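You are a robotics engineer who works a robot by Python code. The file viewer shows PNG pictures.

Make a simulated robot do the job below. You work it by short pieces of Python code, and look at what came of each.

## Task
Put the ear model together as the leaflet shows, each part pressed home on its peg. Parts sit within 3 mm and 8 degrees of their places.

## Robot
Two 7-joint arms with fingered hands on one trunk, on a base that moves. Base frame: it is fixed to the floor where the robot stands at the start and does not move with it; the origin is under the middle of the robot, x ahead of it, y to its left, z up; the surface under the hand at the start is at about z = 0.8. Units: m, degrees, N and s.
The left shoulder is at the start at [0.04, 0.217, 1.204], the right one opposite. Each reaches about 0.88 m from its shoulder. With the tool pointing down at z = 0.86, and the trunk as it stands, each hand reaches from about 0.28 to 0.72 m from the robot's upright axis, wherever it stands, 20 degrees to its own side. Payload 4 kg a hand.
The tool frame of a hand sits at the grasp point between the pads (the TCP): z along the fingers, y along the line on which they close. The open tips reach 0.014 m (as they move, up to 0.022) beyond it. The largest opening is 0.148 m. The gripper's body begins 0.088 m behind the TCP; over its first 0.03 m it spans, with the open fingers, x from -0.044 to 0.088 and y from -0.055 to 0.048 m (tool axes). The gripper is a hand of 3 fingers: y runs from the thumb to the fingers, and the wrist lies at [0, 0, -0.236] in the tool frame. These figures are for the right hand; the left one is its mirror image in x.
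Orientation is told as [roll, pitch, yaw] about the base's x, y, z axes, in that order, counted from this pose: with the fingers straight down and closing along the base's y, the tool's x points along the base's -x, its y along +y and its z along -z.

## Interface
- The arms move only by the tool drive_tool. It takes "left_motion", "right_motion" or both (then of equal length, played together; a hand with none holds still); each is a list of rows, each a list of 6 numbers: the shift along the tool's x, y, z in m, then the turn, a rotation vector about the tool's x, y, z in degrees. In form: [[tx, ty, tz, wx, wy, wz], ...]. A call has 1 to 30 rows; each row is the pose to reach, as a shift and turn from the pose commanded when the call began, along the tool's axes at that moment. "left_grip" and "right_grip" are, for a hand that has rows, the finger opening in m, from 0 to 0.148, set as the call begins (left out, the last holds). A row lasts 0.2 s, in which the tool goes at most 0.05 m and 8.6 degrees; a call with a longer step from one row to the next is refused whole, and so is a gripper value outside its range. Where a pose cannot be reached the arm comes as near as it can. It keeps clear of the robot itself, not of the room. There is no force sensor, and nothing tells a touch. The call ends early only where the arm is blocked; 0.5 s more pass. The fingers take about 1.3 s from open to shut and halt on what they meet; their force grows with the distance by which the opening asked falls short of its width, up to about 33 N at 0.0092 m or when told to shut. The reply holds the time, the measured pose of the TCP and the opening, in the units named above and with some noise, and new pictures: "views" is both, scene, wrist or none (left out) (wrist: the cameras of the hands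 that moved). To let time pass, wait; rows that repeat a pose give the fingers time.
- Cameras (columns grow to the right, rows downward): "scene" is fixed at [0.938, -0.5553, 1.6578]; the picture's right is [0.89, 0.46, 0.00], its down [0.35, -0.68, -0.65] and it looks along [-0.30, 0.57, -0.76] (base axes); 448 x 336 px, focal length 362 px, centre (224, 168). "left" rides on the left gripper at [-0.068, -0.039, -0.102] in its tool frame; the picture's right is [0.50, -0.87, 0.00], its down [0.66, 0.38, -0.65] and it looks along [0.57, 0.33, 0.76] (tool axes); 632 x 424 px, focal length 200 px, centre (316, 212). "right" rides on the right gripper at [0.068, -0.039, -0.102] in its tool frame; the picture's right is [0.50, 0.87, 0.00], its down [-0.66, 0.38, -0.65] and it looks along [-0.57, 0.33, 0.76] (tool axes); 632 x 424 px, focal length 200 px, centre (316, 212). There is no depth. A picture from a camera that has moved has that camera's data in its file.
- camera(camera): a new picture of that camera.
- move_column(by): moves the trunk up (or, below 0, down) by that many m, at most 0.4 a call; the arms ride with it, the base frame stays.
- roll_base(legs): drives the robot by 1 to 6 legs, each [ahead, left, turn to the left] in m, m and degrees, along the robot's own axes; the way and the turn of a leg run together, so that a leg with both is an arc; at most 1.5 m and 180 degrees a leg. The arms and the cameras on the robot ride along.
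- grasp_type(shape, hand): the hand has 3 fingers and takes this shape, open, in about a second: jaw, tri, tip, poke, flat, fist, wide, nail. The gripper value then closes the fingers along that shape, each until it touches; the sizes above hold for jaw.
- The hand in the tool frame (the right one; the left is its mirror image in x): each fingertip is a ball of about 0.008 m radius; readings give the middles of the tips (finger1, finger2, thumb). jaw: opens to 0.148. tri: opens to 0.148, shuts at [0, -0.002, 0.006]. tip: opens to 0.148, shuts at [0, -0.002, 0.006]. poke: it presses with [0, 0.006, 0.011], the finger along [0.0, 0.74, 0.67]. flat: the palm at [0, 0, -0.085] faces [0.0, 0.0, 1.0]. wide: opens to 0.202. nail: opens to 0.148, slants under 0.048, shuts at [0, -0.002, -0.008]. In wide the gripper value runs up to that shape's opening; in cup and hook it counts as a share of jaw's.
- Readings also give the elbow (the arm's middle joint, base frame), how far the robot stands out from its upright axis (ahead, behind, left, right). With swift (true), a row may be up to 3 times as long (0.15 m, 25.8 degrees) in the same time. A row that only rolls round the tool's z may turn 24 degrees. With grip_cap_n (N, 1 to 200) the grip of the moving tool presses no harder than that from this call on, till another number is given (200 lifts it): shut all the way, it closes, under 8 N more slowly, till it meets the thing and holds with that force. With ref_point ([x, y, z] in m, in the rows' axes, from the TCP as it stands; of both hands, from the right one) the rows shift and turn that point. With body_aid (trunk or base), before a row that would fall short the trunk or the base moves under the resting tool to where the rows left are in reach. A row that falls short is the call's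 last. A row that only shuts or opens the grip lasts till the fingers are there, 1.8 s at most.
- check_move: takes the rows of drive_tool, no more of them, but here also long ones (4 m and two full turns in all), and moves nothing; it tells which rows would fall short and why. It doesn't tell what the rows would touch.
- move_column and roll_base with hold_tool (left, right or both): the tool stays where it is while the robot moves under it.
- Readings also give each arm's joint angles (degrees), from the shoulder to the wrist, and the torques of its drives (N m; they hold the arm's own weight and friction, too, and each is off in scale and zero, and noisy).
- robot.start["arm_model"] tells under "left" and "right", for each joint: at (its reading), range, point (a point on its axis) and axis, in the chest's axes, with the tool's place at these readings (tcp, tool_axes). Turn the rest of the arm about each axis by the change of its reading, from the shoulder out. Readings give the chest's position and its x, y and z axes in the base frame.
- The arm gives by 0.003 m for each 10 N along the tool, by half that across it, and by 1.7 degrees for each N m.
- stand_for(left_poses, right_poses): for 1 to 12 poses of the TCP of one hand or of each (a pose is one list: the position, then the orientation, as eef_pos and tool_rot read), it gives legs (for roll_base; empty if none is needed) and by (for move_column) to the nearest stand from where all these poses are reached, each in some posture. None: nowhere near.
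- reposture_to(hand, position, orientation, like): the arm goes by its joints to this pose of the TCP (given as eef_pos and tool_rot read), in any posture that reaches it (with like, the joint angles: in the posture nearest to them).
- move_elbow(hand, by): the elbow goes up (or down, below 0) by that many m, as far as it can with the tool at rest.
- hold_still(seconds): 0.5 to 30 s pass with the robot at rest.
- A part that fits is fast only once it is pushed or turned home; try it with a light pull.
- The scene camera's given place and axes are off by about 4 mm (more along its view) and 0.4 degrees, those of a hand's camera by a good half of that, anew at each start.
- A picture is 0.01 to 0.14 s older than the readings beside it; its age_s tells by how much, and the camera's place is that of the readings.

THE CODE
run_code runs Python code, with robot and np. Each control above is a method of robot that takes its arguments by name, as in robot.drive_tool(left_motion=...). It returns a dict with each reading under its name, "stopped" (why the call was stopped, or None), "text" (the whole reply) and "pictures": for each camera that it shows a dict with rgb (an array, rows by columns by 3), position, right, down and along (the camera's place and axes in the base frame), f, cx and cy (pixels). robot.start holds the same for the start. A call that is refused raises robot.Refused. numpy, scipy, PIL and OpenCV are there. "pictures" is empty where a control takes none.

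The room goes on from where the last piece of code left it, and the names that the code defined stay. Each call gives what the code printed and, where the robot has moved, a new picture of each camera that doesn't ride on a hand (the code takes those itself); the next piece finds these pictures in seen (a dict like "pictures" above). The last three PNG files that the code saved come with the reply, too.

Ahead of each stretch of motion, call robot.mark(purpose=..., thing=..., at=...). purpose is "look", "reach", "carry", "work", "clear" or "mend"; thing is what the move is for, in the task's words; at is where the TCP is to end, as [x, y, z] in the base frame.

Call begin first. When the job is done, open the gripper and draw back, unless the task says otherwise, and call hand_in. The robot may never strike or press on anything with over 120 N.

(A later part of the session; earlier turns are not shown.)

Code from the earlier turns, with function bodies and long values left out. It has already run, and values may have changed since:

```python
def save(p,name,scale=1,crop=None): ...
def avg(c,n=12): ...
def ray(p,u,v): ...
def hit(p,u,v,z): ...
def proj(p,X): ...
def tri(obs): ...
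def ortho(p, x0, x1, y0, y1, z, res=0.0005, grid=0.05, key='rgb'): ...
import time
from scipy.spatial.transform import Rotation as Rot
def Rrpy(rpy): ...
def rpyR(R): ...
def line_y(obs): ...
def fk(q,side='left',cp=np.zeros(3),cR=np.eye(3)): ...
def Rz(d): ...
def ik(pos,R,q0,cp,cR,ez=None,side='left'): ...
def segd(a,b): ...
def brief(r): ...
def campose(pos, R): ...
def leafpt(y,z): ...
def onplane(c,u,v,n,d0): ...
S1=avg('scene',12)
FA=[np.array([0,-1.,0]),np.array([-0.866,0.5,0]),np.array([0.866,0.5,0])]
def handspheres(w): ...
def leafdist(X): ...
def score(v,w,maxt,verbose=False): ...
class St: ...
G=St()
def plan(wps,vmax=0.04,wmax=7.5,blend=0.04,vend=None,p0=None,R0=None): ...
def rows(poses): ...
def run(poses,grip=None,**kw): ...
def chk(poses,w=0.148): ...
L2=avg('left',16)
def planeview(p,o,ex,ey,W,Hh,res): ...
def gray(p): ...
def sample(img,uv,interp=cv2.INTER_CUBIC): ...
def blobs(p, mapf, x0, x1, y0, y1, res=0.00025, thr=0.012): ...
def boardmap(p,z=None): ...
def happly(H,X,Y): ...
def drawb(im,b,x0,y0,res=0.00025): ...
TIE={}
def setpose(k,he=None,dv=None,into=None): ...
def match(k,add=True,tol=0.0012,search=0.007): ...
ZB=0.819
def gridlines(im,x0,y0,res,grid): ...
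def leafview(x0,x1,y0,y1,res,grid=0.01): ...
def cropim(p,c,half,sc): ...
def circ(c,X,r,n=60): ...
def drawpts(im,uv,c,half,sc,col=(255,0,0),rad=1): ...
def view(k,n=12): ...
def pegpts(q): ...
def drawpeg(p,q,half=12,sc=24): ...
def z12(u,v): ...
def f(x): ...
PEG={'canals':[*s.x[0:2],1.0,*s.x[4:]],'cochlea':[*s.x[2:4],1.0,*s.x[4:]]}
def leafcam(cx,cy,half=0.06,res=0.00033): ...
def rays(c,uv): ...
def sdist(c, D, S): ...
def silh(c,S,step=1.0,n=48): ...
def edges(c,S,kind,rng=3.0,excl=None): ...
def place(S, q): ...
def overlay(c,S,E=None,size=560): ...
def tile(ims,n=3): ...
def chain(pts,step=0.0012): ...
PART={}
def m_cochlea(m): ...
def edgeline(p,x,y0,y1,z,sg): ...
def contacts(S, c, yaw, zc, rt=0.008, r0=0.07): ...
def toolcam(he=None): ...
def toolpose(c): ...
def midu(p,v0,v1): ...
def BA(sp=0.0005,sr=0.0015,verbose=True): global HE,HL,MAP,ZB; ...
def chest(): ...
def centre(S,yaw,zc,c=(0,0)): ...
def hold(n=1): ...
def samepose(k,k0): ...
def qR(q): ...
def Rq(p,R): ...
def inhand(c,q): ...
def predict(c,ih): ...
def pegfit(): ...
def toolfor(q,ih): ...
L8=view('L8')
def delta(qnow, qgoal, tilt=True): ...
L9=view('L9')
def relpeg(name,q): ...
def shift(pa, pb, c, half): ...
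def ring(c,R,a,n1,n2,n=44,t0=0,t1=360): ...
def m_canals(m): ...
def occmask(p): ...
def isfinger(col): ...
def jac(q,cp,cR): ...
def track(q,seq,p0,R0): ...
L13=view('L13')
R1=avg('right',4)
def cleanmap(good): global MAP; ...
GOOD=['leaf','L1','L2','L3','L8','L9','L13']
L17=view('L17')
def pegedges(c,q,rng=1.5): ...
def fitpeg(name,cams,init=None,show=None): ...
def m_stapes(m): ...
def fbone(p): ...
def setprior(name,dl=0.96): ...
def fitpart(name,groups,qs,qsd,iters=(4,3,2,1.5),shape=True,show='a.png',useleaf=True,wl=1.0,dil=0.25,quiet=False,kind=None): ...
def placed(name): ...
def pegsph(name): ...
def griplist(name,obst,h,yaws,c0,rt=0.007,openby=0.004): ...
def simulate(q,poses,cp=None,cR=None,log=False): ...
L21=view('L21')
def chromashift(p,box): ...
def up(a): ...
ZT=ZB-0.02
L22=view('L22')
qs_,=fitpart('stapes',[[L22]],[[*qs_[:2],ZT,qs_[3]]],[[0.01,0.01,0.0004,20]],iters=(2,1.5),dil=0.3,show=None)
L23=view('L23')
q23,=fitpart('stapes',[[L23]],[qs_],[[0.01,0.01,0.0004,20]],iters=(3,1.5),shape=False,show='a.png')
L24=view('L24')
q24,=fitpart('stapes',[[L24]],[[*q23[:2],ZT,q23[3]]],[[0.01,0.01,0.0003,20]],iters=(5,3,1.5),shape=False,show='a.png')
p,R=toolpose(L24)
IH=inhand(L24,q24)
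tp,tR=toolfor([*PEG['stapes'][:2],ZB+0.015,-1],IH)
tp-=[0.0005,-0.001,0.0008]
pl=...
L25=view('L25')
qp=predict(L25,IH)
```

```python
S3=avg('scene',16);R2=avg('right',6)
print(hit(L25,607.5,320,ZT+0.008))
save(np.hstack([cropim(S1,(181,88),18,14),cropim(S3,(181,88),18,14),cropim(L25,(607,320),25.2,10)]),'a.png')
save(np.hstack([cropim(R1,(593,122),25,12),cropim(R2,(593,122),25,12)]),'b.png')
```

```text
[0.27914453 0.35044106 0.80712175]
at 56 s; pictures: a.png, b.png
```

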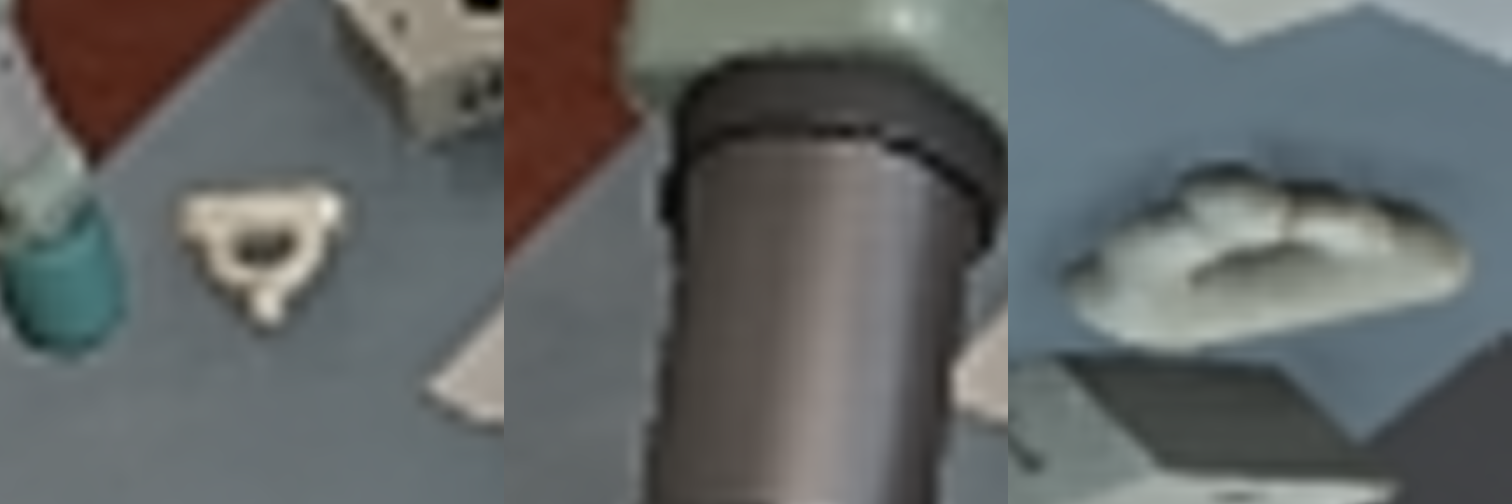

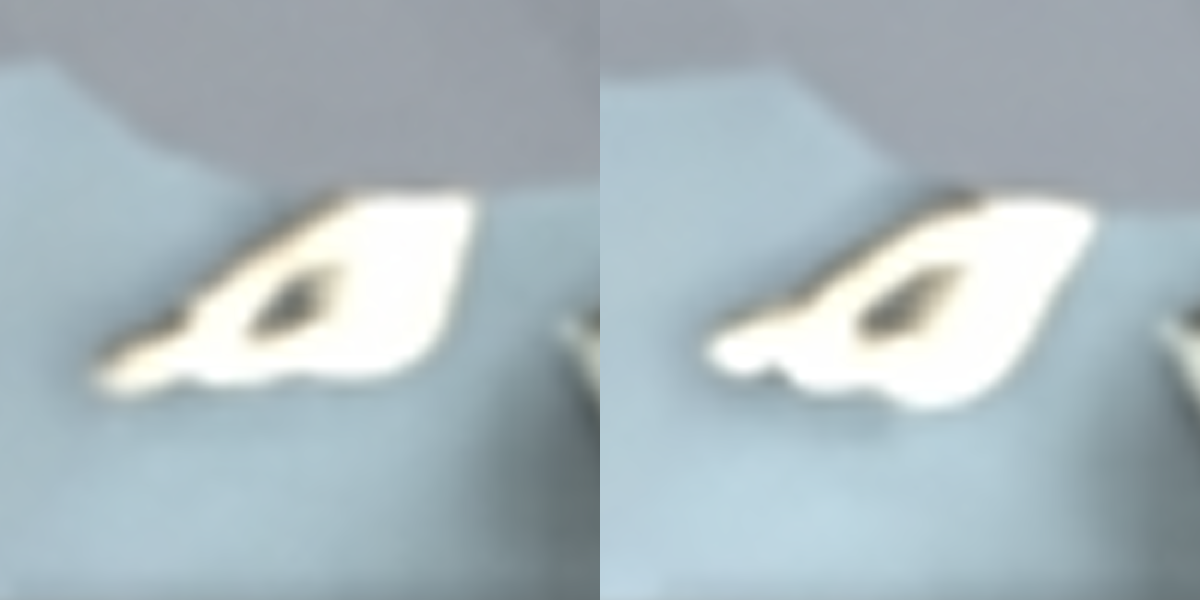

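```python
fitpeg('eardrum',[L25],list(hit(L25,241.5,60,ZB+0.004)[:2]))
fitpeg('incus',[L8,L13,L17,L25]);fitpeg('malleus',[L13,L17,L25])
save(np.hstack([drawpeg(L25,PEG[k],16,14) for k in ('eardrum','malleus','incus')]),'b.png')
for k in ('incus','malleus'):
    sv=list(PEG[k]);fitpeg(k,[L25]);PEG[k]=sv
fitpeg('canals',[L2,L13]);fitpeg('cochlea',[L2]);fitpeg('stapes',[L8,L9,L13])
L25['occ'][195:,355:]=True
qcan,=fitpart('canals',[[L21,L25]],[[*PEG['canals'][:2],ZB,0]],[[0.003,0.003,0.003,3]],iters=(2.5,1.5),shape=False,show='a.png');print('canals',relpeg('canals',qcan))
ZT=ZB-0.02
qs2,=fitpart('stapes',[[L25]],[[0.272,0.368,ZT,18]],[[0.01,0.01,0.0002,20]],iters=(4,3,1.5),shape=False,show='c.png')
```

```text
eardrum [ 0.58801 -0.19465] 0.33
incus [ 0.54496 -0.14424] 0.2
malleus [ 0.54746 -0.16963] 0.21
incus [ 0.54493 -0.14444] 0.1
malleus [ 0.54728 -0.17013] 0.43
canals [ 0.58155 -0.07612] 0.12
cochlea [ 0.62338 -0.05008] 0.13
stapes [ 0.59022 -0.10215] 0.21
res [(211, 0.2), (120, 0.14)] dil [0.12 0.31]
pose [ 0.5826 -0.076   0.8182] [-0.1] sd [0.05 0.09 0.07 0.13]
canals [ 1.05  0.09 -0.84 -0.14]
res [] dil [0.]
pose [0.272 0.368 0.799] [18.] sd [10.  10.   0.2 20. ]
Traceback (most recent call last):
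  File "code70", line 11, in <module>
    qs2,=fitpart('stapes',[[L25]],[[0.272,0.368,ZT,18]],[[0.01,0.01,0.0002,20]],iters=(4,3,1.5),shape=False,show='c.png')
         ~~~~~~~^^^^^^^^^^^^^^^^^^^^^^^^^^^^^^^^^^^^^^^^^^^^^^^^^^^^^^^^^^^^^^^^^^^^^^^^^^^^^^^^^^^^^^^^^^^^^^^^^^^^^^^^^
  File "code58", line 46, in fitpart
    if show: save(tile([overlay(d[1],S if d[0]<0 else place(S,qs[d[0]]),d[2]) for d in data],min(3,len(data))),show)
                  ~~~~^^^^^^^^^^^^^^^^^^^^^^^^^^^^^^^^^^^^^^^^^^^^^^^^^^^^^^^^^^^^^^^^^^^^^^^^^^^^^^^^^^^^^^^^
  File "code23", line 59, in tile
    while len(ims)%n: ims.append(np.zeros_like(ims[0]))
          ~~~~~~~~^~
ZeroDivisionError: integer modulo by zero
at 56 s; pictures: b.png, a.png
```

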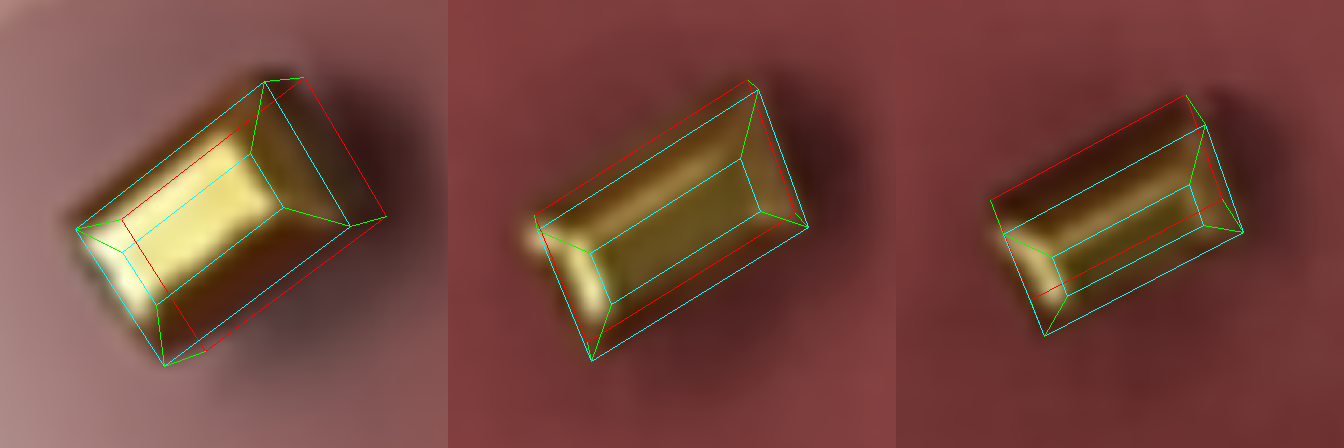

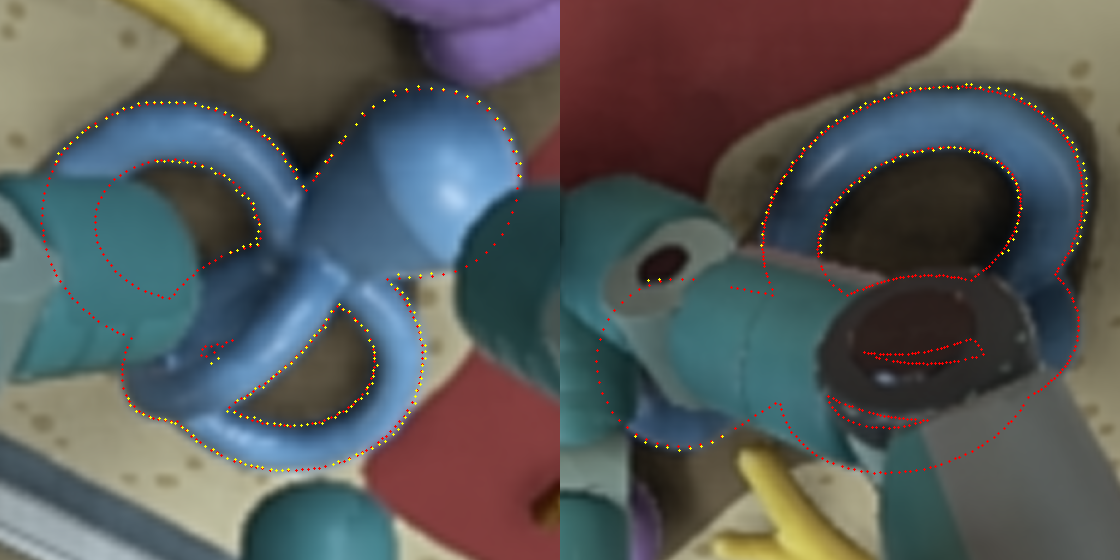

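```python
L25['occ'][300:340,580:]=False
qs2,=fitpart('stapes',[[L25]],[[0.272,0.368,ZT,18]],[[0.01,0.01,0.0002,20]],iters=(4,3,1.5),shape=False,show='c.png')
def placedq(name,q): return place(PART[name]['fn'](PART[name]['m']),[q[0],q[1],q[2]-ZB,q[3]])
obst=np.vstack([placed('cochlea')+[0.0008,0,0,0],placedq('canals',qcan)+[0,0,0.0004,0],pegsph('incus'),pegsph('malleus')])
def handpose(c,yaw,hs,r=0.033):
    # tool pose in the part frame with tip heights hs=(thumb,A,B) at radius r
    az=np.radians([yaw-90,yaw+30,yaw+150]);A=np.c_[np.cos(az)*r,np.sin(az)*r,np.ones(3)];a,b,h=np.linalg.solve(A,hs)
    R=Rot.from_rotvec([b,-a,0]).as_matrix()@Rrpy([0,0,yaw]);return np.array([*c,h])-R[:,2]*0.006,R
def evalgrip(name,obst,p,R,rt=0.007,openby=(0,0.002,0.004)):
    S=PART[name]['fn'](PART[name]['m']);O=obst.copy();O[:,:2]-=PEG[name][:2];out=[]
    for nm,a in zip('TAB',FA):
        rr=np.arange(0.06,0.004,-0.0001);X=p+(rr[:,None]*a+[0,0,0.006])@R.T
        D=np.linalg.norm(X[:,None]-S[None,:,:3],axis=2)-S[None,:,3]-rt;k=np.argmax(D.min(1)<0);j=D[k].argmin();n=X[k]-S[j,:3];n/=np.linalg.norm(n);d=R@a
        cl=[(np.linalg.norm(np.array([X[k]+d*(o+s*0.35)-R[:,2]*s for s in (0,0.008,0.016)])[:,None]-O[None,:,:3],axis=2)-O[None,:,3]-0.008).min()*1000 for o in openby]
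        out.append('%s r%.1f at%s side%.0f up%.0f tot%.0f cl%s'%(nm,rr[k]*1000,np.round(X[k]*1000).astype(int),(np.degrees(np.arctan2(n[1],n[0])-np.arctan2(d[1],d[0]))+180)%360-180,np.degrees(np.arcsin(n[2])),np.degrees(np.arccos(n@d)),np.round(cl,1)))
    print(' | '.join(out))
for yaw,c in ((0,(0,-0.013)),(3,(0,-0.013)),(3,(0,-0.0145)),(6,(0.0007,-0.013)),(6,(-0.0005,-0.014)),(8,(0,-0.013))):
    print(yaw,c,end=' ');evalgrip('stapes',obst,*handpose(c,yaw,(0.009,0.009,0.0125)))
```

```text
res [(73, 0.2)] dil [-0.74]
pose [0.273 0.371 0.799] [17.6] sd [0.5  0.87 0.2  0.93]
0 (0, -0.013) T r35.1 at[  0 -48   9] side-4 up18 tot20 cl[32.9 33.2 32.8] | A r34.3 at[30  4  9] side-15 up10 tot19 cl[9.3 8.3 7.3] | B r33.0 at[-29   3  12] side14 up24 tot24 cl[-0.7 -1.8 -2.6]
3 (0, -0.013) T r35.2 at[  2 -48   9] side2 up18 tot20 cl[34.7 35.1 34.7] | A r34.7 at[29  6  9] side-11 up10 tot17 cl[7.6 6.5 5.4] | B r32.5 at[-29   2  12] side18 up24 tot26 cl[-0.2 -1.3 -2.2]
3 (0, -0.0145) T r33.7 at[  2 -48   9] side1 up18 tot20 cl[34.7 35.1 34.6] | A r35.2 at[29  5  9] side-16 up10 tot20 cl[8.8 7.7 6.6] | B r32.7 at[-29   0  12] side24 up24 tot30 cl[ 0.4 -0.8 -1.8]
6 (0.0007, -0.013) T r34.8 at[  4 -48   9] side11 up18 tot23 cl[37.1 37.6 37.4] | A r34.4 at[28  7  9] side-9 up10 tot15 cl[6.3 5.1 3.9] | B r32.6 at[-29   0  12] side21 up24 tot28 cl[ 0.5 -0.7 -1.7]
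6 (-0.0005, -0.014) T r34.1 at[  3 -48   9] side5 up18 tot21 cl[35.9 36.4 36.1] | A r35.9 at[29  7  9] side-9 up10 tot15 cl[6.5 5.2 4. ] | B r31.4 at[-29  -1  12] side27 up23 tot33 cl[ 1.2 -0.1 -1.2]
8 (0, -0.013) T r34.8 at[  5 -47   9] side12 up18 tot23 cl[37.6 38.1 38.1] | A r35.2 at[28  9  9] side-5 up10 tot13 cl[5.  3.7 2.3] | B r31.4 at[-29  -1  12] side25 up23 tot31 cl[ 1.3 -0.  -1.1]
at 56 s; pictures: c.png
```

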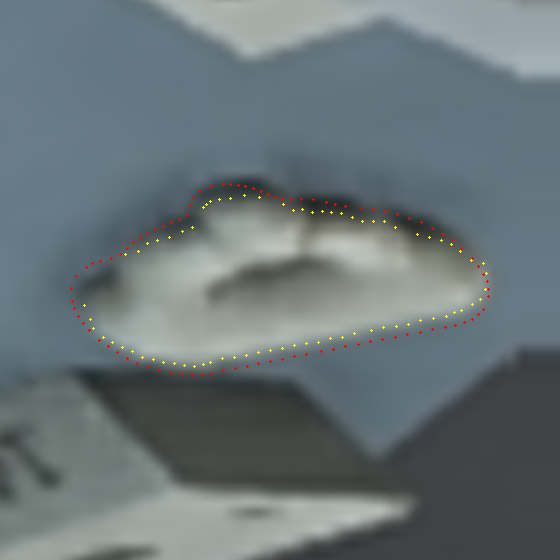

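```python
def inworld(q,pR): return np.array(q[:3])+qR(q)@pR[0],qR(q)@pR[1]
GP=handpose((0.0013,-0.0152),3,(0.008,0.008,0.012))   # offset toward the thumb's push
GP=handpose((0.0,-0.0135),4,(0.008,0.008,0.012))
gp,gR=inworld([*qs2[:2],ZT,qs2[3]],GP);print(gp,rpyR(gR))
pl=plan([(G.p+[-0.002,0.006,0.045],-80),([0.50,0.15,0.885],-25),([0.33,0.205,0.864],5),([0.279,0.30,0.86],gR),(gp+[0,0,0.034],gR)],vmax=0.045,blend=0.05)
chk(pl,0.068);print(simulate(G.r['left_joint angles'],pl)[::2])
robot.mark(purpose='mend',thing='stirrup',at=list(map(float,gp)))
r=run(pl,grip=0.066)
L26=view('L26');save(L26,'l.png',2)
qs2,=fitpart('stapes',[[L26]],[[*qs2[:2],ZT,qs2[3]]],[[0.01,0.01,0.0004,20]],iters=(5,3,1.5),shape=False,show='a.png')
p,R=toolpose(L26);print('tool-cmd',p-G.p)
```

```text
[0.27752271 0.35801726 0.81435177] [ 2.31876634  4.00857169 21.67857067]
18 every row is in reach
left fingertips at the last pose, as now bent (base frame): [[0.281, 0.366, 0.842], [0.271, 0.362, 0.843], [0.279, 0.355, 0.843]]
min leaflet clearance 0.027371048426188538
(array([  56.41842974,  105.23242307, -118.23177499,  131.31955598,
       -141.039898  ,   51.24852174,  -12.56484586]), np.float64(0.07954531793440858))
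t 60.6 stopped None pos [0.2775, 0.3629, 0.8479] rot [2.0, 4.1, 21.4] w 0.066 elbow [0.2237, 0.5158, 1.3056]
  q [56.9, 106.6, -118.8, 131.5, -140.7, 50.5, -13.8] tq [-0.73, 7.08, 3.39, -0.66, 0.09, -0.17, -0.19] chest [-0.0314, 0.0015, 1.274] base [-0.0317, -0.0022, -30.0]
  cmd [0.2775 0.358  0.8484] [ 2.3  4.  21.7] tips [[-0.0349, 0.0213, 0.0065], [0.0349, 0.0211, 0.006], [-0.0005, -0.041, 0.0064]]
res [(176, 0.09)] dil [-0.23]
pose [0.2716 0.3707 0.7993] [17.4] sd [0.19 0.05 0.28 0.18]
tool-cmd [0.00108632 0.00517204 0.00145427]
at 61 s; pictures: scene, l.png, a.png
```

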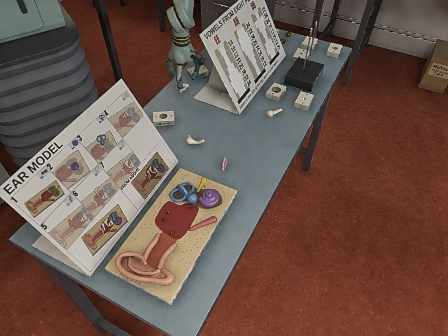

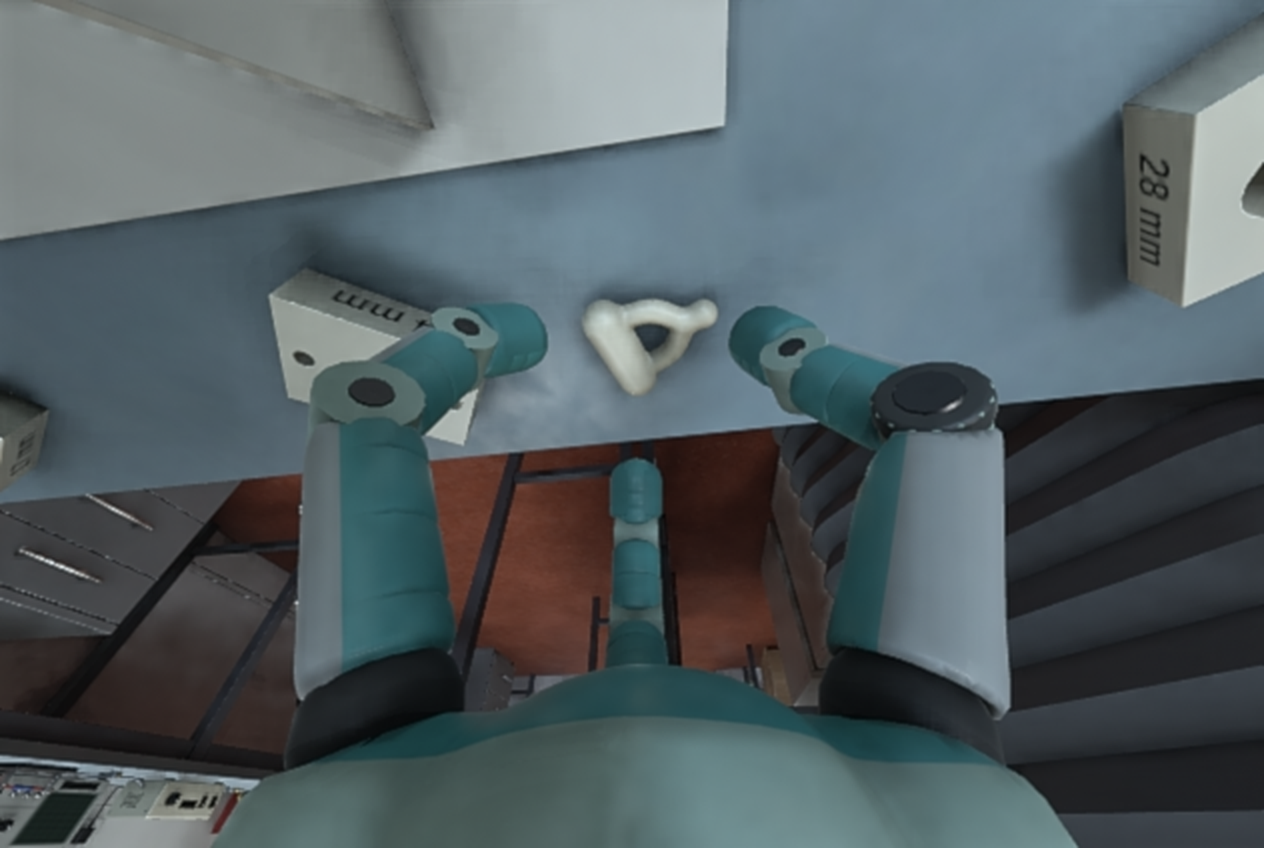

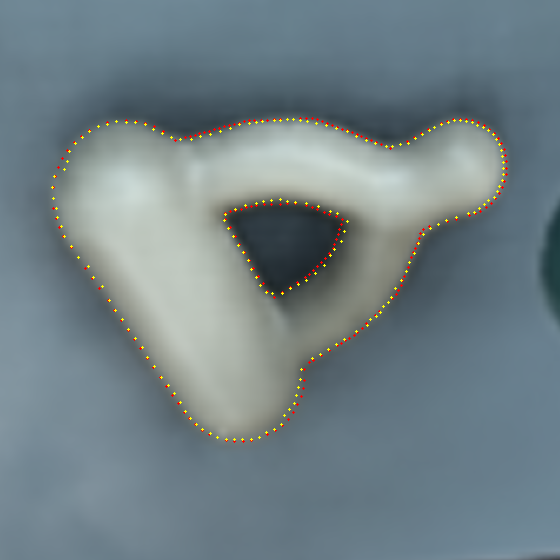

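```python
TIE['v_foot']['L26']=(725.5/2,126.5/2);TIE['v_foot']['L23']=(410/2,299/2);BA(verbose=False)
qs_,qs2=fitpart('stapes',[[L22,L23],[L26]],[[*qs_[:2],ZT,qs_[3]],[*qs2[:2],ZT,qs2[3]]],[[0.01,0.01,0.0004,20]]*2,iters=(2,1.5),dil=0.3,show=None)
def resync(c): G.p,G.R=toolpose(c)
resync(L26)
for yaw,c in ((4,(0.002,-0.0149)),(7,(0.0022,-0.0146)),(9,(0.0025,-0.0143)),(7,(0.001,-0.0145))):
    print(yaw,c,end=' ');evalgrip('stapes',obst,*handpose(c,yaw,(0.009,0.009,0.0125)))
```

```text
m [0.0, -0.1, 1.3, 14.8, 8.6, 6.0, 5.8, 4.7, 13.3, 11.3, -15.3, 8.6, -20.7, -28.6, 4.5, 4.5, -36.1, 4.9, 5.5] dl 0.81 z range [-0.0029  0.0146]
res [(158, 0.14), (162, 0.12), (190, 0.12), (171, 0.09)] dil [-0.17 -0.23 -0.14]
pose [0.2675 0.3661 0.7986] [31.8] sd [0.08 0.17 0.26 0.3 ]
pose [0.2717 0.3707 0.7992] [17.3] sd [0.25 0.08 0.32 0.37]
4 (0.002, -0.0149) T r32.7 at[  4 -48   9] side13 up19 tot25 cl[37.1 37.5 37.3] | A r33.4 at[30  4  9] side-21 up11 tot24 cl[9.7 8.5 7.4] | B r34.4 at[-29   0  13] side24 up25 tot31 cl[ 0.7 -0.5 -1.5]
7 (0.0022, -0.0146) T r32.5 at[  6 -47   9] side19 up19 tot29 cl[38.9 39.3 39.5] | A r33.7 at[29  6  9] side-16 up11 tot21 cl[7.8 6.6 5.3] | B r33.8 at[-29  -1  13] side27 up25 tot33 cl[ 1.6  0.3 -0.9]
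9 (0.0025, -0.0143) T r32.1 at[  7 -46   9] side25 up19 tot33 cl[40.1 40.6 41.2] | A r33.6 at[29  7  9] side-13 up11 tot19 cl[6.7 5.4 4.1] | B r33.6 at[-29  -2  13] side28 up25 tot34 cl[ 2.1  0.7 -0.4]
7 (0.001, -0.0145) T r33.1 at[  5 -47   9] side13 up19 tot25 cl[37.8 38.3 38.2] | A r34.8 at[29  6  9] side-13 up11 tot18 cl[7.1 5.8 4.6] | B r32.5 at[-29  -2  12] side29 up25 tot34 cl[ 1.7  0.4 -0.7]
at 61 s; pictures: none, as the robot has not moved
```

```python
GP=handpose((0.0013,-0.0143),4,(0.008,0.008,0.0115))
gp,gR=inworld([*qs2[:2],ZT,qs2[3]],GP);print(gp,rpyR(gR))
robot.mark(purpose='reach',thing='stirrup',at=list(map(float,gp)))
r=run(plan([(gp+[0,0,0.02],gR),(gp,gR)],vmax=0.012,blend=0.01))
L27=view('L27');save(L27,'l.png',2)
def report(name,c,q0,sdz=0.0004,show='a.png',iters=(4,2.5,1.5),kind=None):
    c['occ']=occmask(c)
    q,=fitpart(name,[[c]],[q0],[[0.01,0.01,sdz,20]+[1.5,1.5][:len(q0)-4]],iters=iters,shape=False,show=show,kind=kind)
    p,R=toolpose(c);Rp=qR(q);print('tool-cmd',np.round((p-G.p)*1000,1),'hand in part frame',np.round(Rp.T@(p-q[:3])*1000,1),np.round(rpyR(Rp.T@R),1))
    print('tips in part frame',np.round((p+np.array(G.r['left_fingertips'])@R.T-q[:3])@Rp*1000,1).tolist());return q
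q27=report('stapes',L27,[*qs2[:2],ZT,qs2[3]]);print('wanted',GP[0]*1000,rpyR(GP[1]))
```

```text
[0.27761113 0.35741862 0.81418969] [ 2.02814329  3.5077247  21.37551287]
t 62.1 stopped None pos [0.2773, 0.3552, 0.8167] rot [2.3, 2.9, 21.4] w 0.0662 elbow [0.252, 0.5049, 1.2829]
  q [58.0, 100.3, -125.6, 128.8, -149.6, 47.3, -2.2] tq [0.96, 4.82, 1.74, -0.65, -0.06, -0.48, -0.12] chest [-0.0304, -0.0009, 1.2739] base [-0.0317, -0.0022, -30.0]
  cmd [0.2776 0.3574 0.8142] [ 2.   3.5 21.4] tips [[-0.0352, 0.0207, 0.0046], [0.0349, 0.0211, 0.006], [0.0008, -0.0397, 0.0052]]
res [(184, 0.09)] dil [-0.35]
pose [0.2723 0.3698 0.7984] [17.3] sd [0.19 0.06 0.23 0.16]
tool-cmd [ 0.5 -3.1  1. ] hand in part frame [  1.  -16.5  16.9] [2.2 3.  4.1]
tips in part frame [[34.3, 6.8, 11.2], [-35.6, 2.2, 13.5], [2.6, -56.0, 10.2]]
wanted [  1.68098892 -14.48582071  15.15167444] [2.02814329 3.5077247  4.06210871]
at 62 s; pictures: scene, l.png, a.png
```

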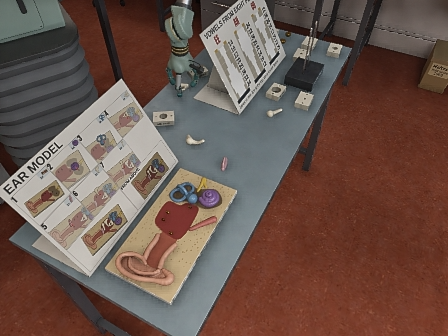

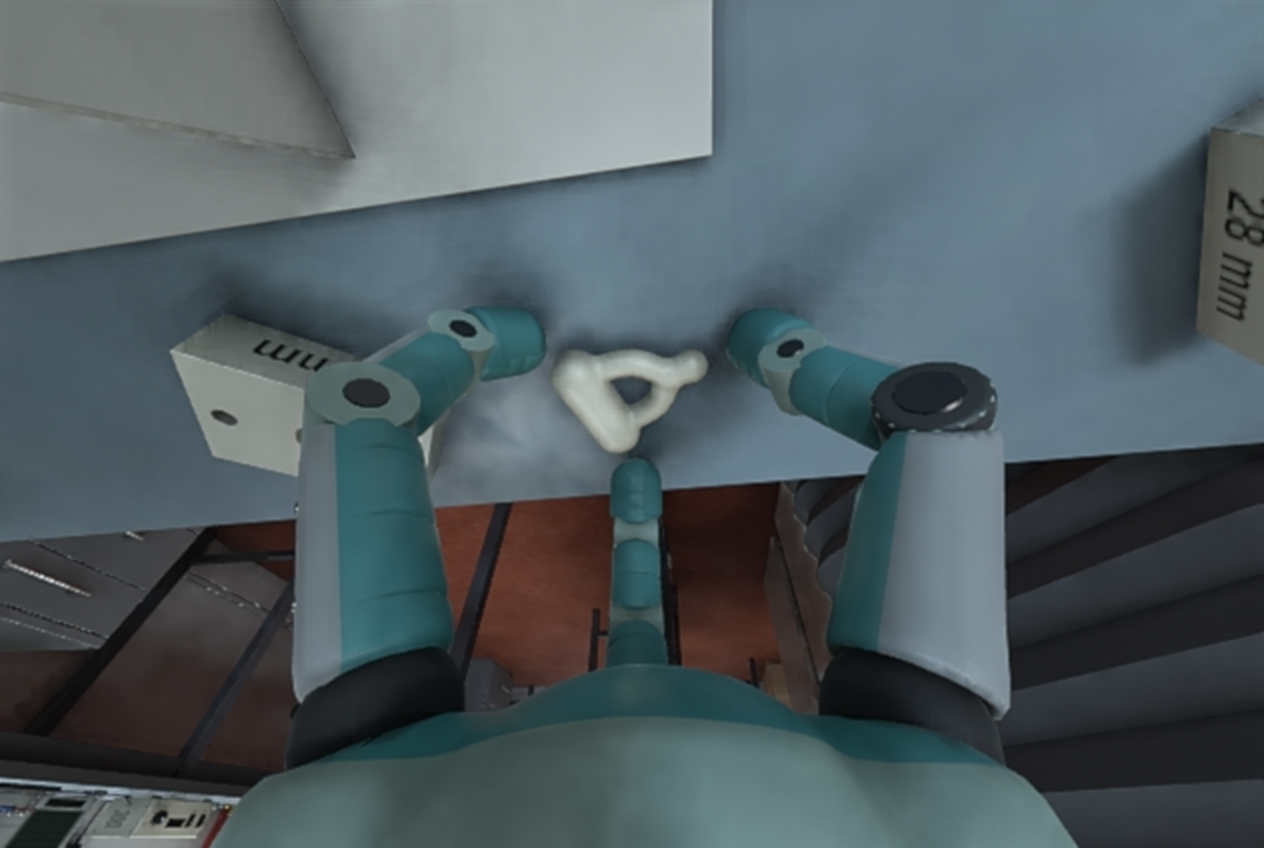

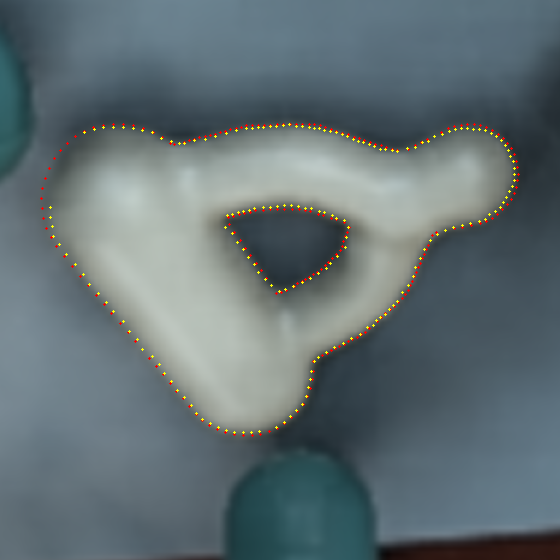

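```python
r=run([(G.p+Rz(q27[3])@[0.0005,0.0019,0.0013],G.R)])
L28=view('L28');q28=report('stapes',L28,[*q27[:2],ZT,q27[3]],show=None)
```

```text
t 62.7 stopped None pos [0.2772, 0.3557, 0.816] rot [1.9, 3.0, 21.6] w 0.0654 elbow [0.2501, 0.5047, 1.2835]
  q [57.9, 100.6, -125.5, 128.6, -148.9, 46.7, -2.8] tq [0.46, 4.43, 2.37, -2.42, -0.16, -0.42, -0.21] chest [-0.0304, -0.0007, 1.2738] base [-0.0317, -0.0023, -30.0]
  cmd [0.2775 0.3594 0.8155] [ 2.   3.5 21.4] tips [[-0.035, 0.0201, 0.0063], [0.0349, 0.0211, 0.006], [0.0, -0.0412, 0.0064]]
res [(186, 0.08)] dil [-0.29]
pose [0.2712 0.3703 0.7986] [17.5] sd [0.18 0.05 0.23 0.16]
tool-cmd [-0.6 -3.8  0.6] hand in part frame [  1.1 -15.7  17.4] [1.9 3.2 4. ]
tips in part frame [[34.2, 6.9, 9.9], [-35.5, 3.0, 14.1], [3.5, -56.6, 9.7]]
at 63 s; pictures: scene
```

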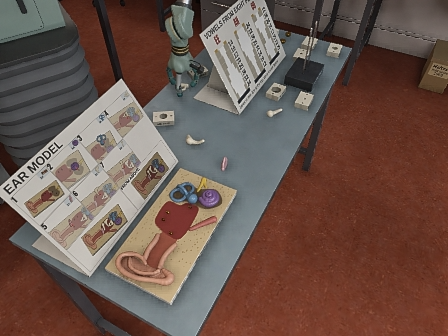

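```python
r=run(hold(1),grip=0.0,grip_cap_n=7)
L29=view('L29');q29=report('stapes',L29,[*q27[:2],ZT,q27[3]])
save(np.hstack([cropim(p,(318,195),55,7) for p in (L28,L29)]),'b.png')
```

```text
t 63.6 stopped None pos [0.279, 0.3546, 0.8153] rot [1.5, 3.2, 21.4] w 0.0509 elbow [0.252, 0.5078, 1.282]
  q [58.0, 100.6, -125.3, 128.5, -148.6, 46.3, -3.0] tq [-1.04, 5.74, -0.13, -1.64, 0.23, 0.14, -0.17] chest [-0.0303, -0.0007, 1.2738] base [-0.0318, -0.0022, -30.0]
  cmd [0.2775 0.3594 0.8155] [ 2.   3.5 21.4] tips [[-0.03, 0.0177, 0.0056], [0.0284, 0.0164, 0.0058], [-0.0002, -0.0343, 0.0057]]
res [(153, 0.09)] dil [-0.25]
pose [0.2729 0.3703 0.7992] [16.7] sd [0.21 0.07 0.26 0.19]
tool-cmd [ 1.5 -5.   1.5] hand in part frame [  1.4 -17.   17.8] [1.6 3.2 4.7]
tips in part frame [[29.4, 3.3, 11.0], [-28.6, -2.8, 14.0], [4.0, -51.0, 11.1]]
at 64 s; pictures: scene, a.png, b.png
```

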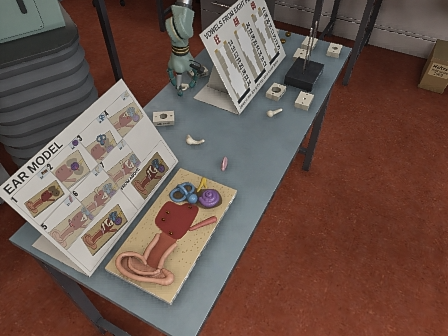

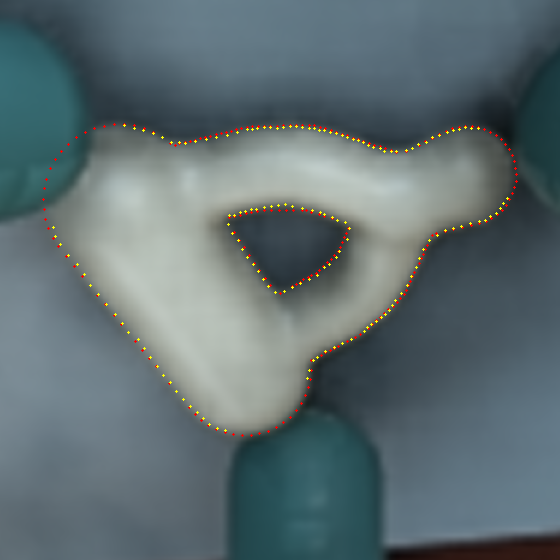

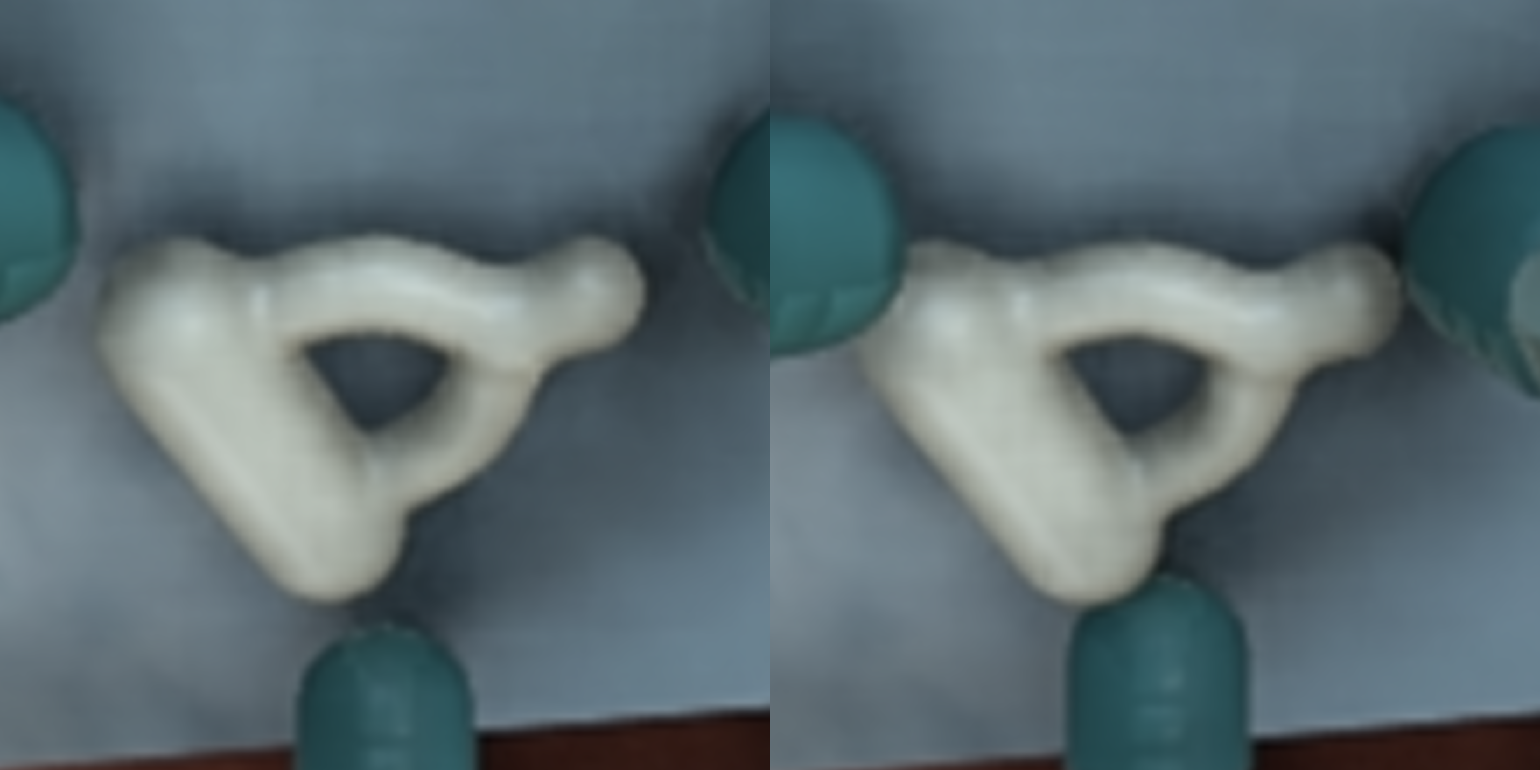

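```python
robot.mark(purpose='mend',thing='stirrup',at=list(map(float,G.p)))
p1=G.p+Rz(q29[3])@[0.0002,0.0017,0.0016]
r=run([(G.p+[0,0,0.0016],G.R),(p1,G.R)],grip=0.063)
L30=view('L30');q30=report('stapes',L30,[*q29[:2],ZT,q29[3]],show=None)
```

```text
t 64.6 stopped None pos [0.2777, 0.357, 0.8158] rot [2.2, 3.4, 21.5] w 0.0603 elbow [0.252, 0.5078, 1.282]
  q [57.7, 100.5, -125.3, 128.3, -148.2, 46.6, -3.4] tq [0.19, 6.02, 2.57, -0.8, 0.08, -0.1, -0.14] chest [-0.0303, -0.0006, 1.2738] base [-0.0318, -0.0023, -30.0]
  cmd [0.2772 0.3611 0.8171] [ 2.   3.5 21.4] tips [[-0.0292, 0.0157, 0.004], [0.0294, 0.0172, 0.0039], [0.0002, -0.0373, 0.0049]]
res [(145, 0.09)] dil [-0.26]
pose [0.2719 0.3678 0.7988] [11.1] sd [0.21 0.06 0.25 0.22]
tool-cmd [-0.1 -5.3 -1.9] hand in part frame [  2.8 -12.8  16.4] [ 2.1  3.5 10.4]
tips in part frame [[28.4, 7.9, 11.2], [-29.4, -1.1, 15.0], [8.9, -49.4, 10.2]]
at 65 s; pictures: scene
```

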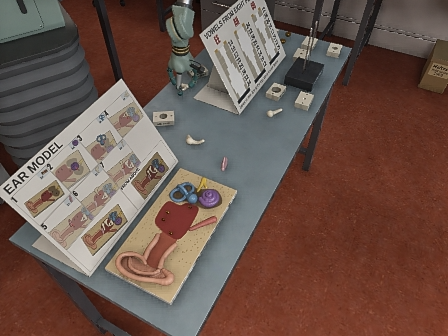

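```python
r=robot.camera(camera='left');print(r['text'],r['taken'])
L31=view('L31');save(L31,'l.png',2)
save(np.hstack([cropim(p,(318,195),55,5) for p in (L29,L30,L31)]),'b.png')
q31=report('stapes',L31,[*q30[:2],ZT,q30[3]])
```

```text
taken 
res [(159, 0.09)] dil [-0.25]
pose [0.2718 0.3698 0.799 ] [10.9] sd [0.21 0.06 0.25 0.19]
tool-cmd [-0.3 -3.2 -1.1] hand in part frame [  2.8 -12.6  17.1] [ 2.1  3.5 10.6]
tips in part frame [[28.3, 8.2, 11.9], [-29.5, -1.0, 15.6], [9.0, -49.2, 10.8]]
at 65 s; pictures: l.png, b.png, a.png
```

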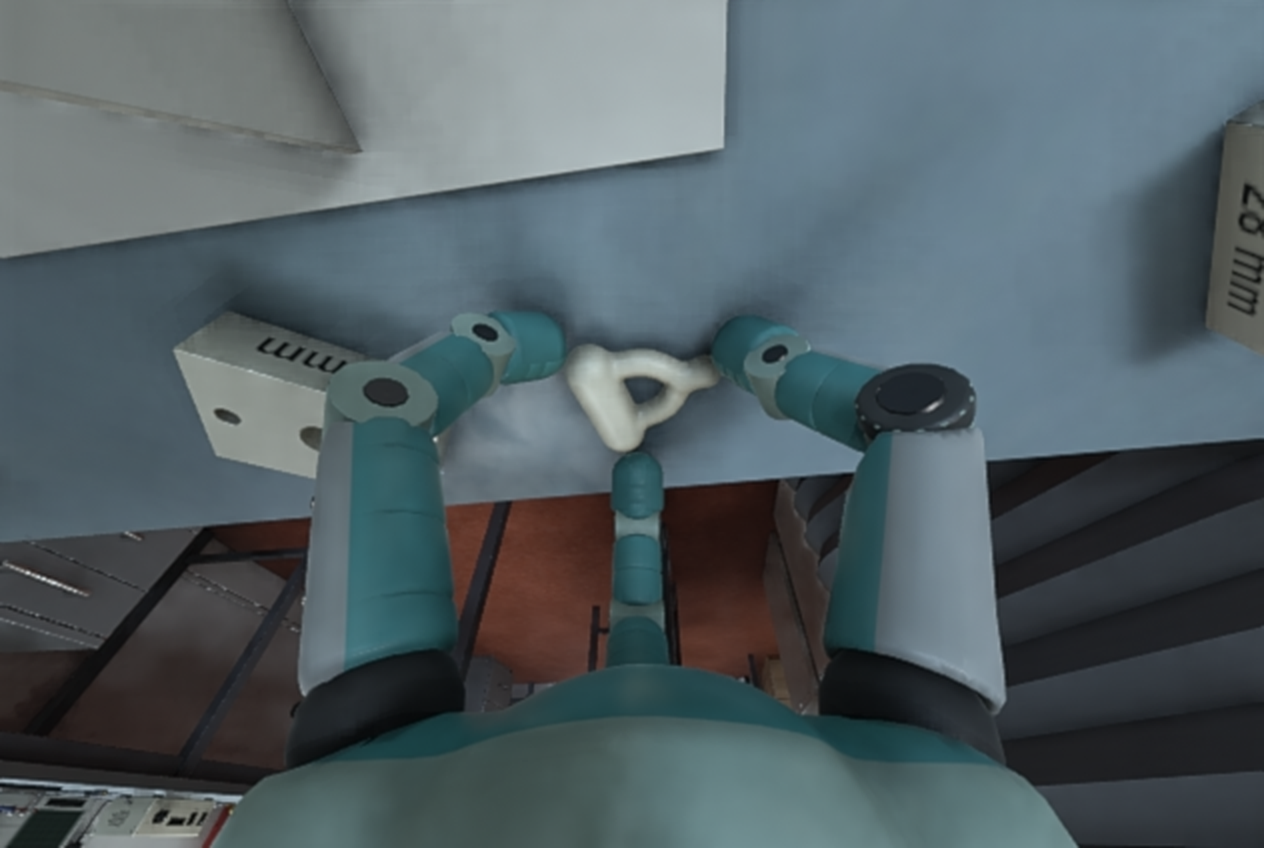

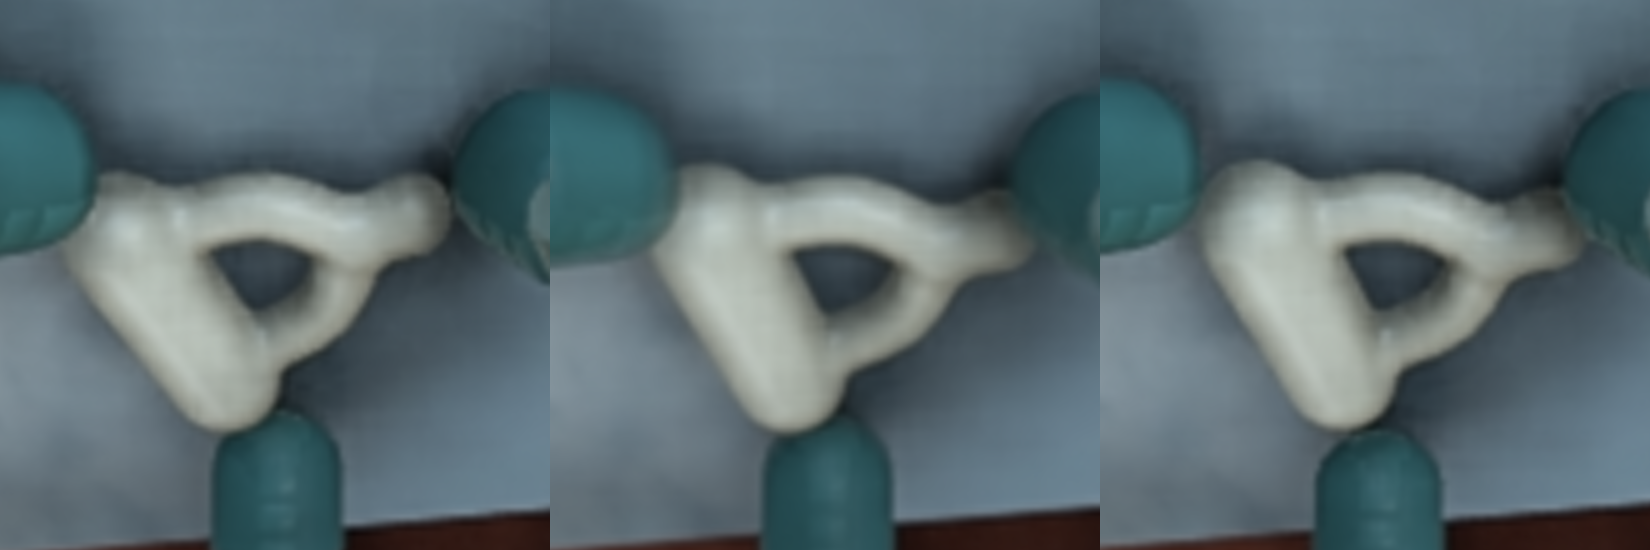

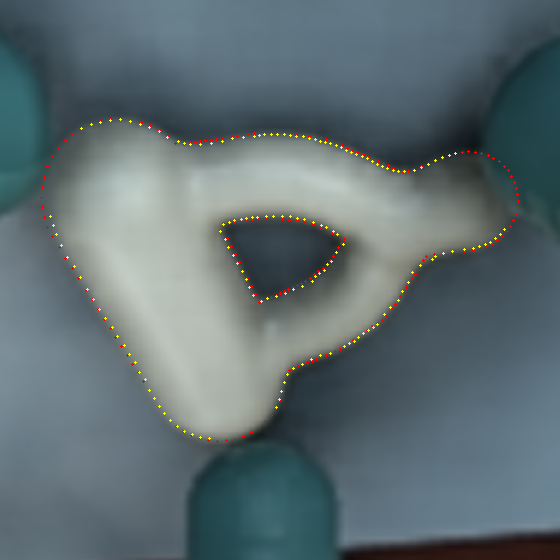

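```python
p,R=toolpose(L31)
GP=handpose((0.001,-0.0134),3,(0.0108,0.0108,0.0145));gp,gR=inworld([*q31[:2],ZT,q31[3]],GP);print(gp-p,rpyR(gR),rpyR(R))
r=run(hold(2)+[(G.p+(gp-p),gR@R.T@G.R)],grip=0.064,grip_cap_n=12)
time.sleep(1.0)
L32=view('L32');q32=report('stapes',L32,[*q31[:2],ZT,q31[3]]);print('wanted',GP[0]*1000,rpyR(GP[1]))
save(np.hstack([cropim(p,(318,195),55,7) for p in (L31,L32)]),'b.png')
```

```text
[-0.00114454 -0.00120512  0.00101704] [ 2.14435264  3.70807501 13.97940229] [ 2.08332493  3.50430191 21.46091879]
t 66.3 stopped None pos [0.2751, 0.3557, 0.8166] rot [2.4, 3.9, 14.1] w 0.0611 elbow [0.2524, 0.5059, 1.2837]
  q [55.9, 100.1, -123.7, 128.8, -148.9, 47.7, -10.0] tq [0.11, 6.56, 2.09, -0.88, -0.22, -0.13, -0.17] chest [-0.0303, -0.0004, 1.2738] base [-0.0318, -0.0022, -30.0]
  cmd [0.2761 0.3599 0.8181] [ 2.1  3.7 13.9] tips [[-0.0321, 0.0183, 0.0059], [0.0344, 0.0198, 0.0064], [0.0001, -0.0388, 0.0057]]
res [(176, 0.11)] dil [-0.29]
pose [0.2724 0.3681 0.7993] [6.9] sd [0.19 0.07 0.24 0.17]
tool-cmd [-1.5 -4.  -1.1] hand in part frame [  0.8 -12.4  17.8] [2.3 4.  7.2]
tips in part frame [[29.9, 10.0, 10.4], [-36.2, 3.1, 14.6], [5.0, -50.7, 10.5]]
wanted [  1.39923092 -13.60341831  18.01657958] [2.14435264 3.70807501 3.06942156]
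at 66 s; pictures: scene, a.png, b.png
```

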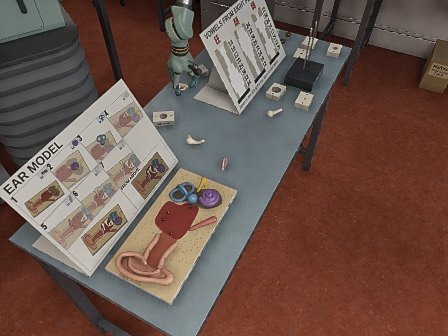

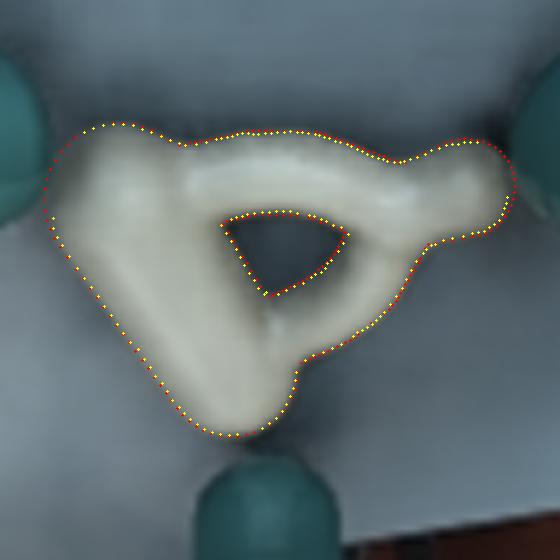

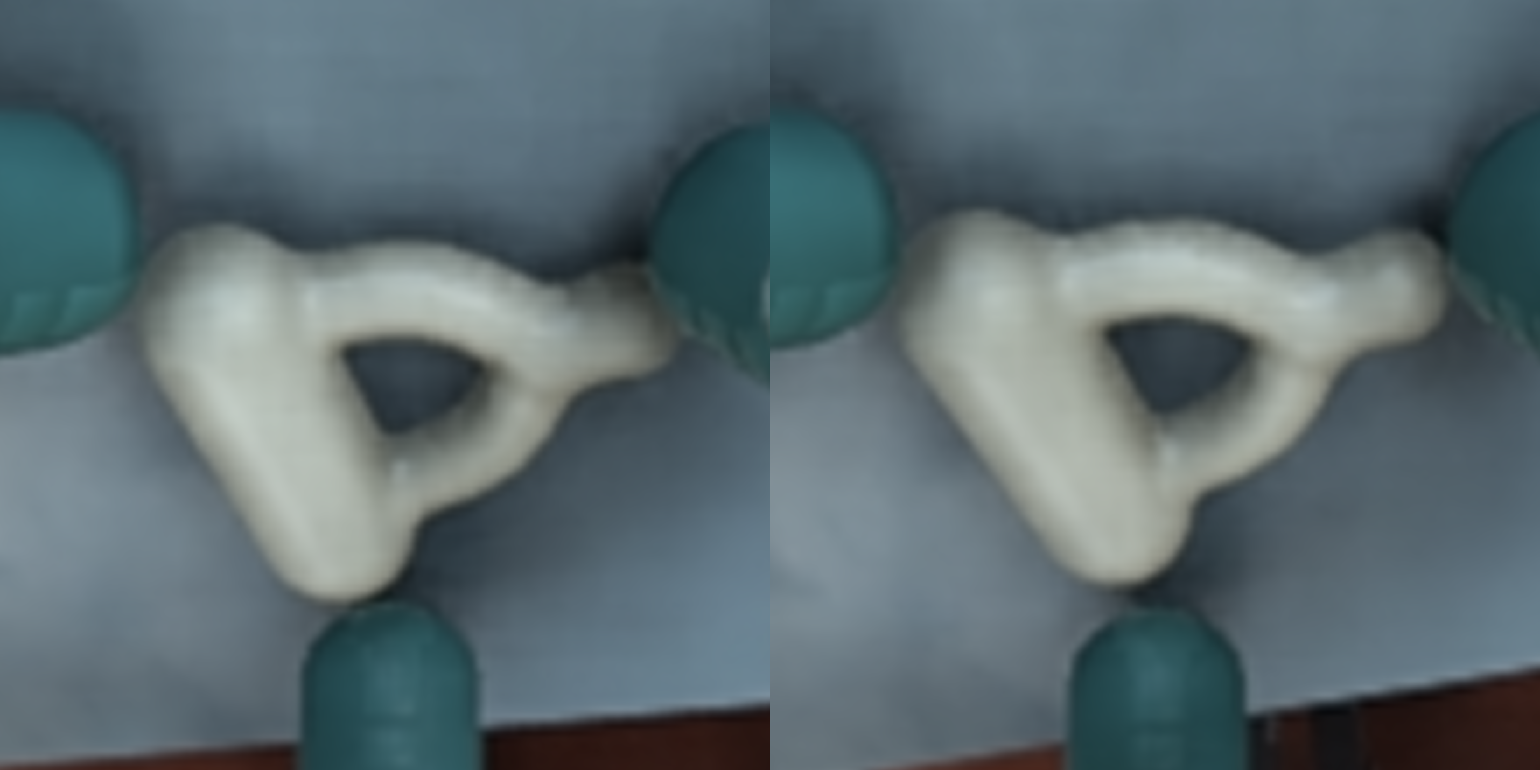

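```python
robot.mark(purpose='reach',thing='stirrup',at=list(map(float,G.p)))
r=run(hold(2),grip=0.0,grip_cap_n=14)
time.sleep(1.5)
L33=view('L33');q33=report('stapes',L33,[*q32[:2],ZT,q32[3]],iters=(5,3,1.5))
save(np.hstack([cropim(p,(318,195),55,7) for p in (L32,L33)]),'b.png')
```

```text
t 67.3 stopped None pos [0.2755, 0.3559, 0.817] rot [2.4, 3.7, 14.1] w 0.0413 elbow [0.253, 0.5053, 1.2856]
  q [55.9, 100.2, -123.6, 128.9, -149.0, 47.8, -10.0] tq [0.4, 5.19, 1.78, -0.69, -0.02, -0.32, -0.08] chest [-0.0303, -0.0004, 1.2738] base [-0.0318, -0.0022, -30.0]
  cmd [0.2761 0.3599 0.8181] [ 2.1  3.7 13.9] tips [[-0.027, 0.016, 0.0066], [0.0268, 0.0148, 0.006], [-0.0002, -0.0271, 0.0064]]
res [(133, 0.1)] dil [-0.26]
pose [0.2709 0.3719 0.7989] [1.9] sd [0.22 0.09 0.26 0.26]
tool-cmd [-1.  -3.7 -0.8] hand in part frame [  3.7 -15.9  18.3] [ 2.3  3.8 12.3]
tips in part frame [[26.2, 5.6, 10.6], [-26.0, -7.0, 14.8], [9.1, -42.2, 10.8]]
at 67 s; pictures: scene, a.png, b.png
```

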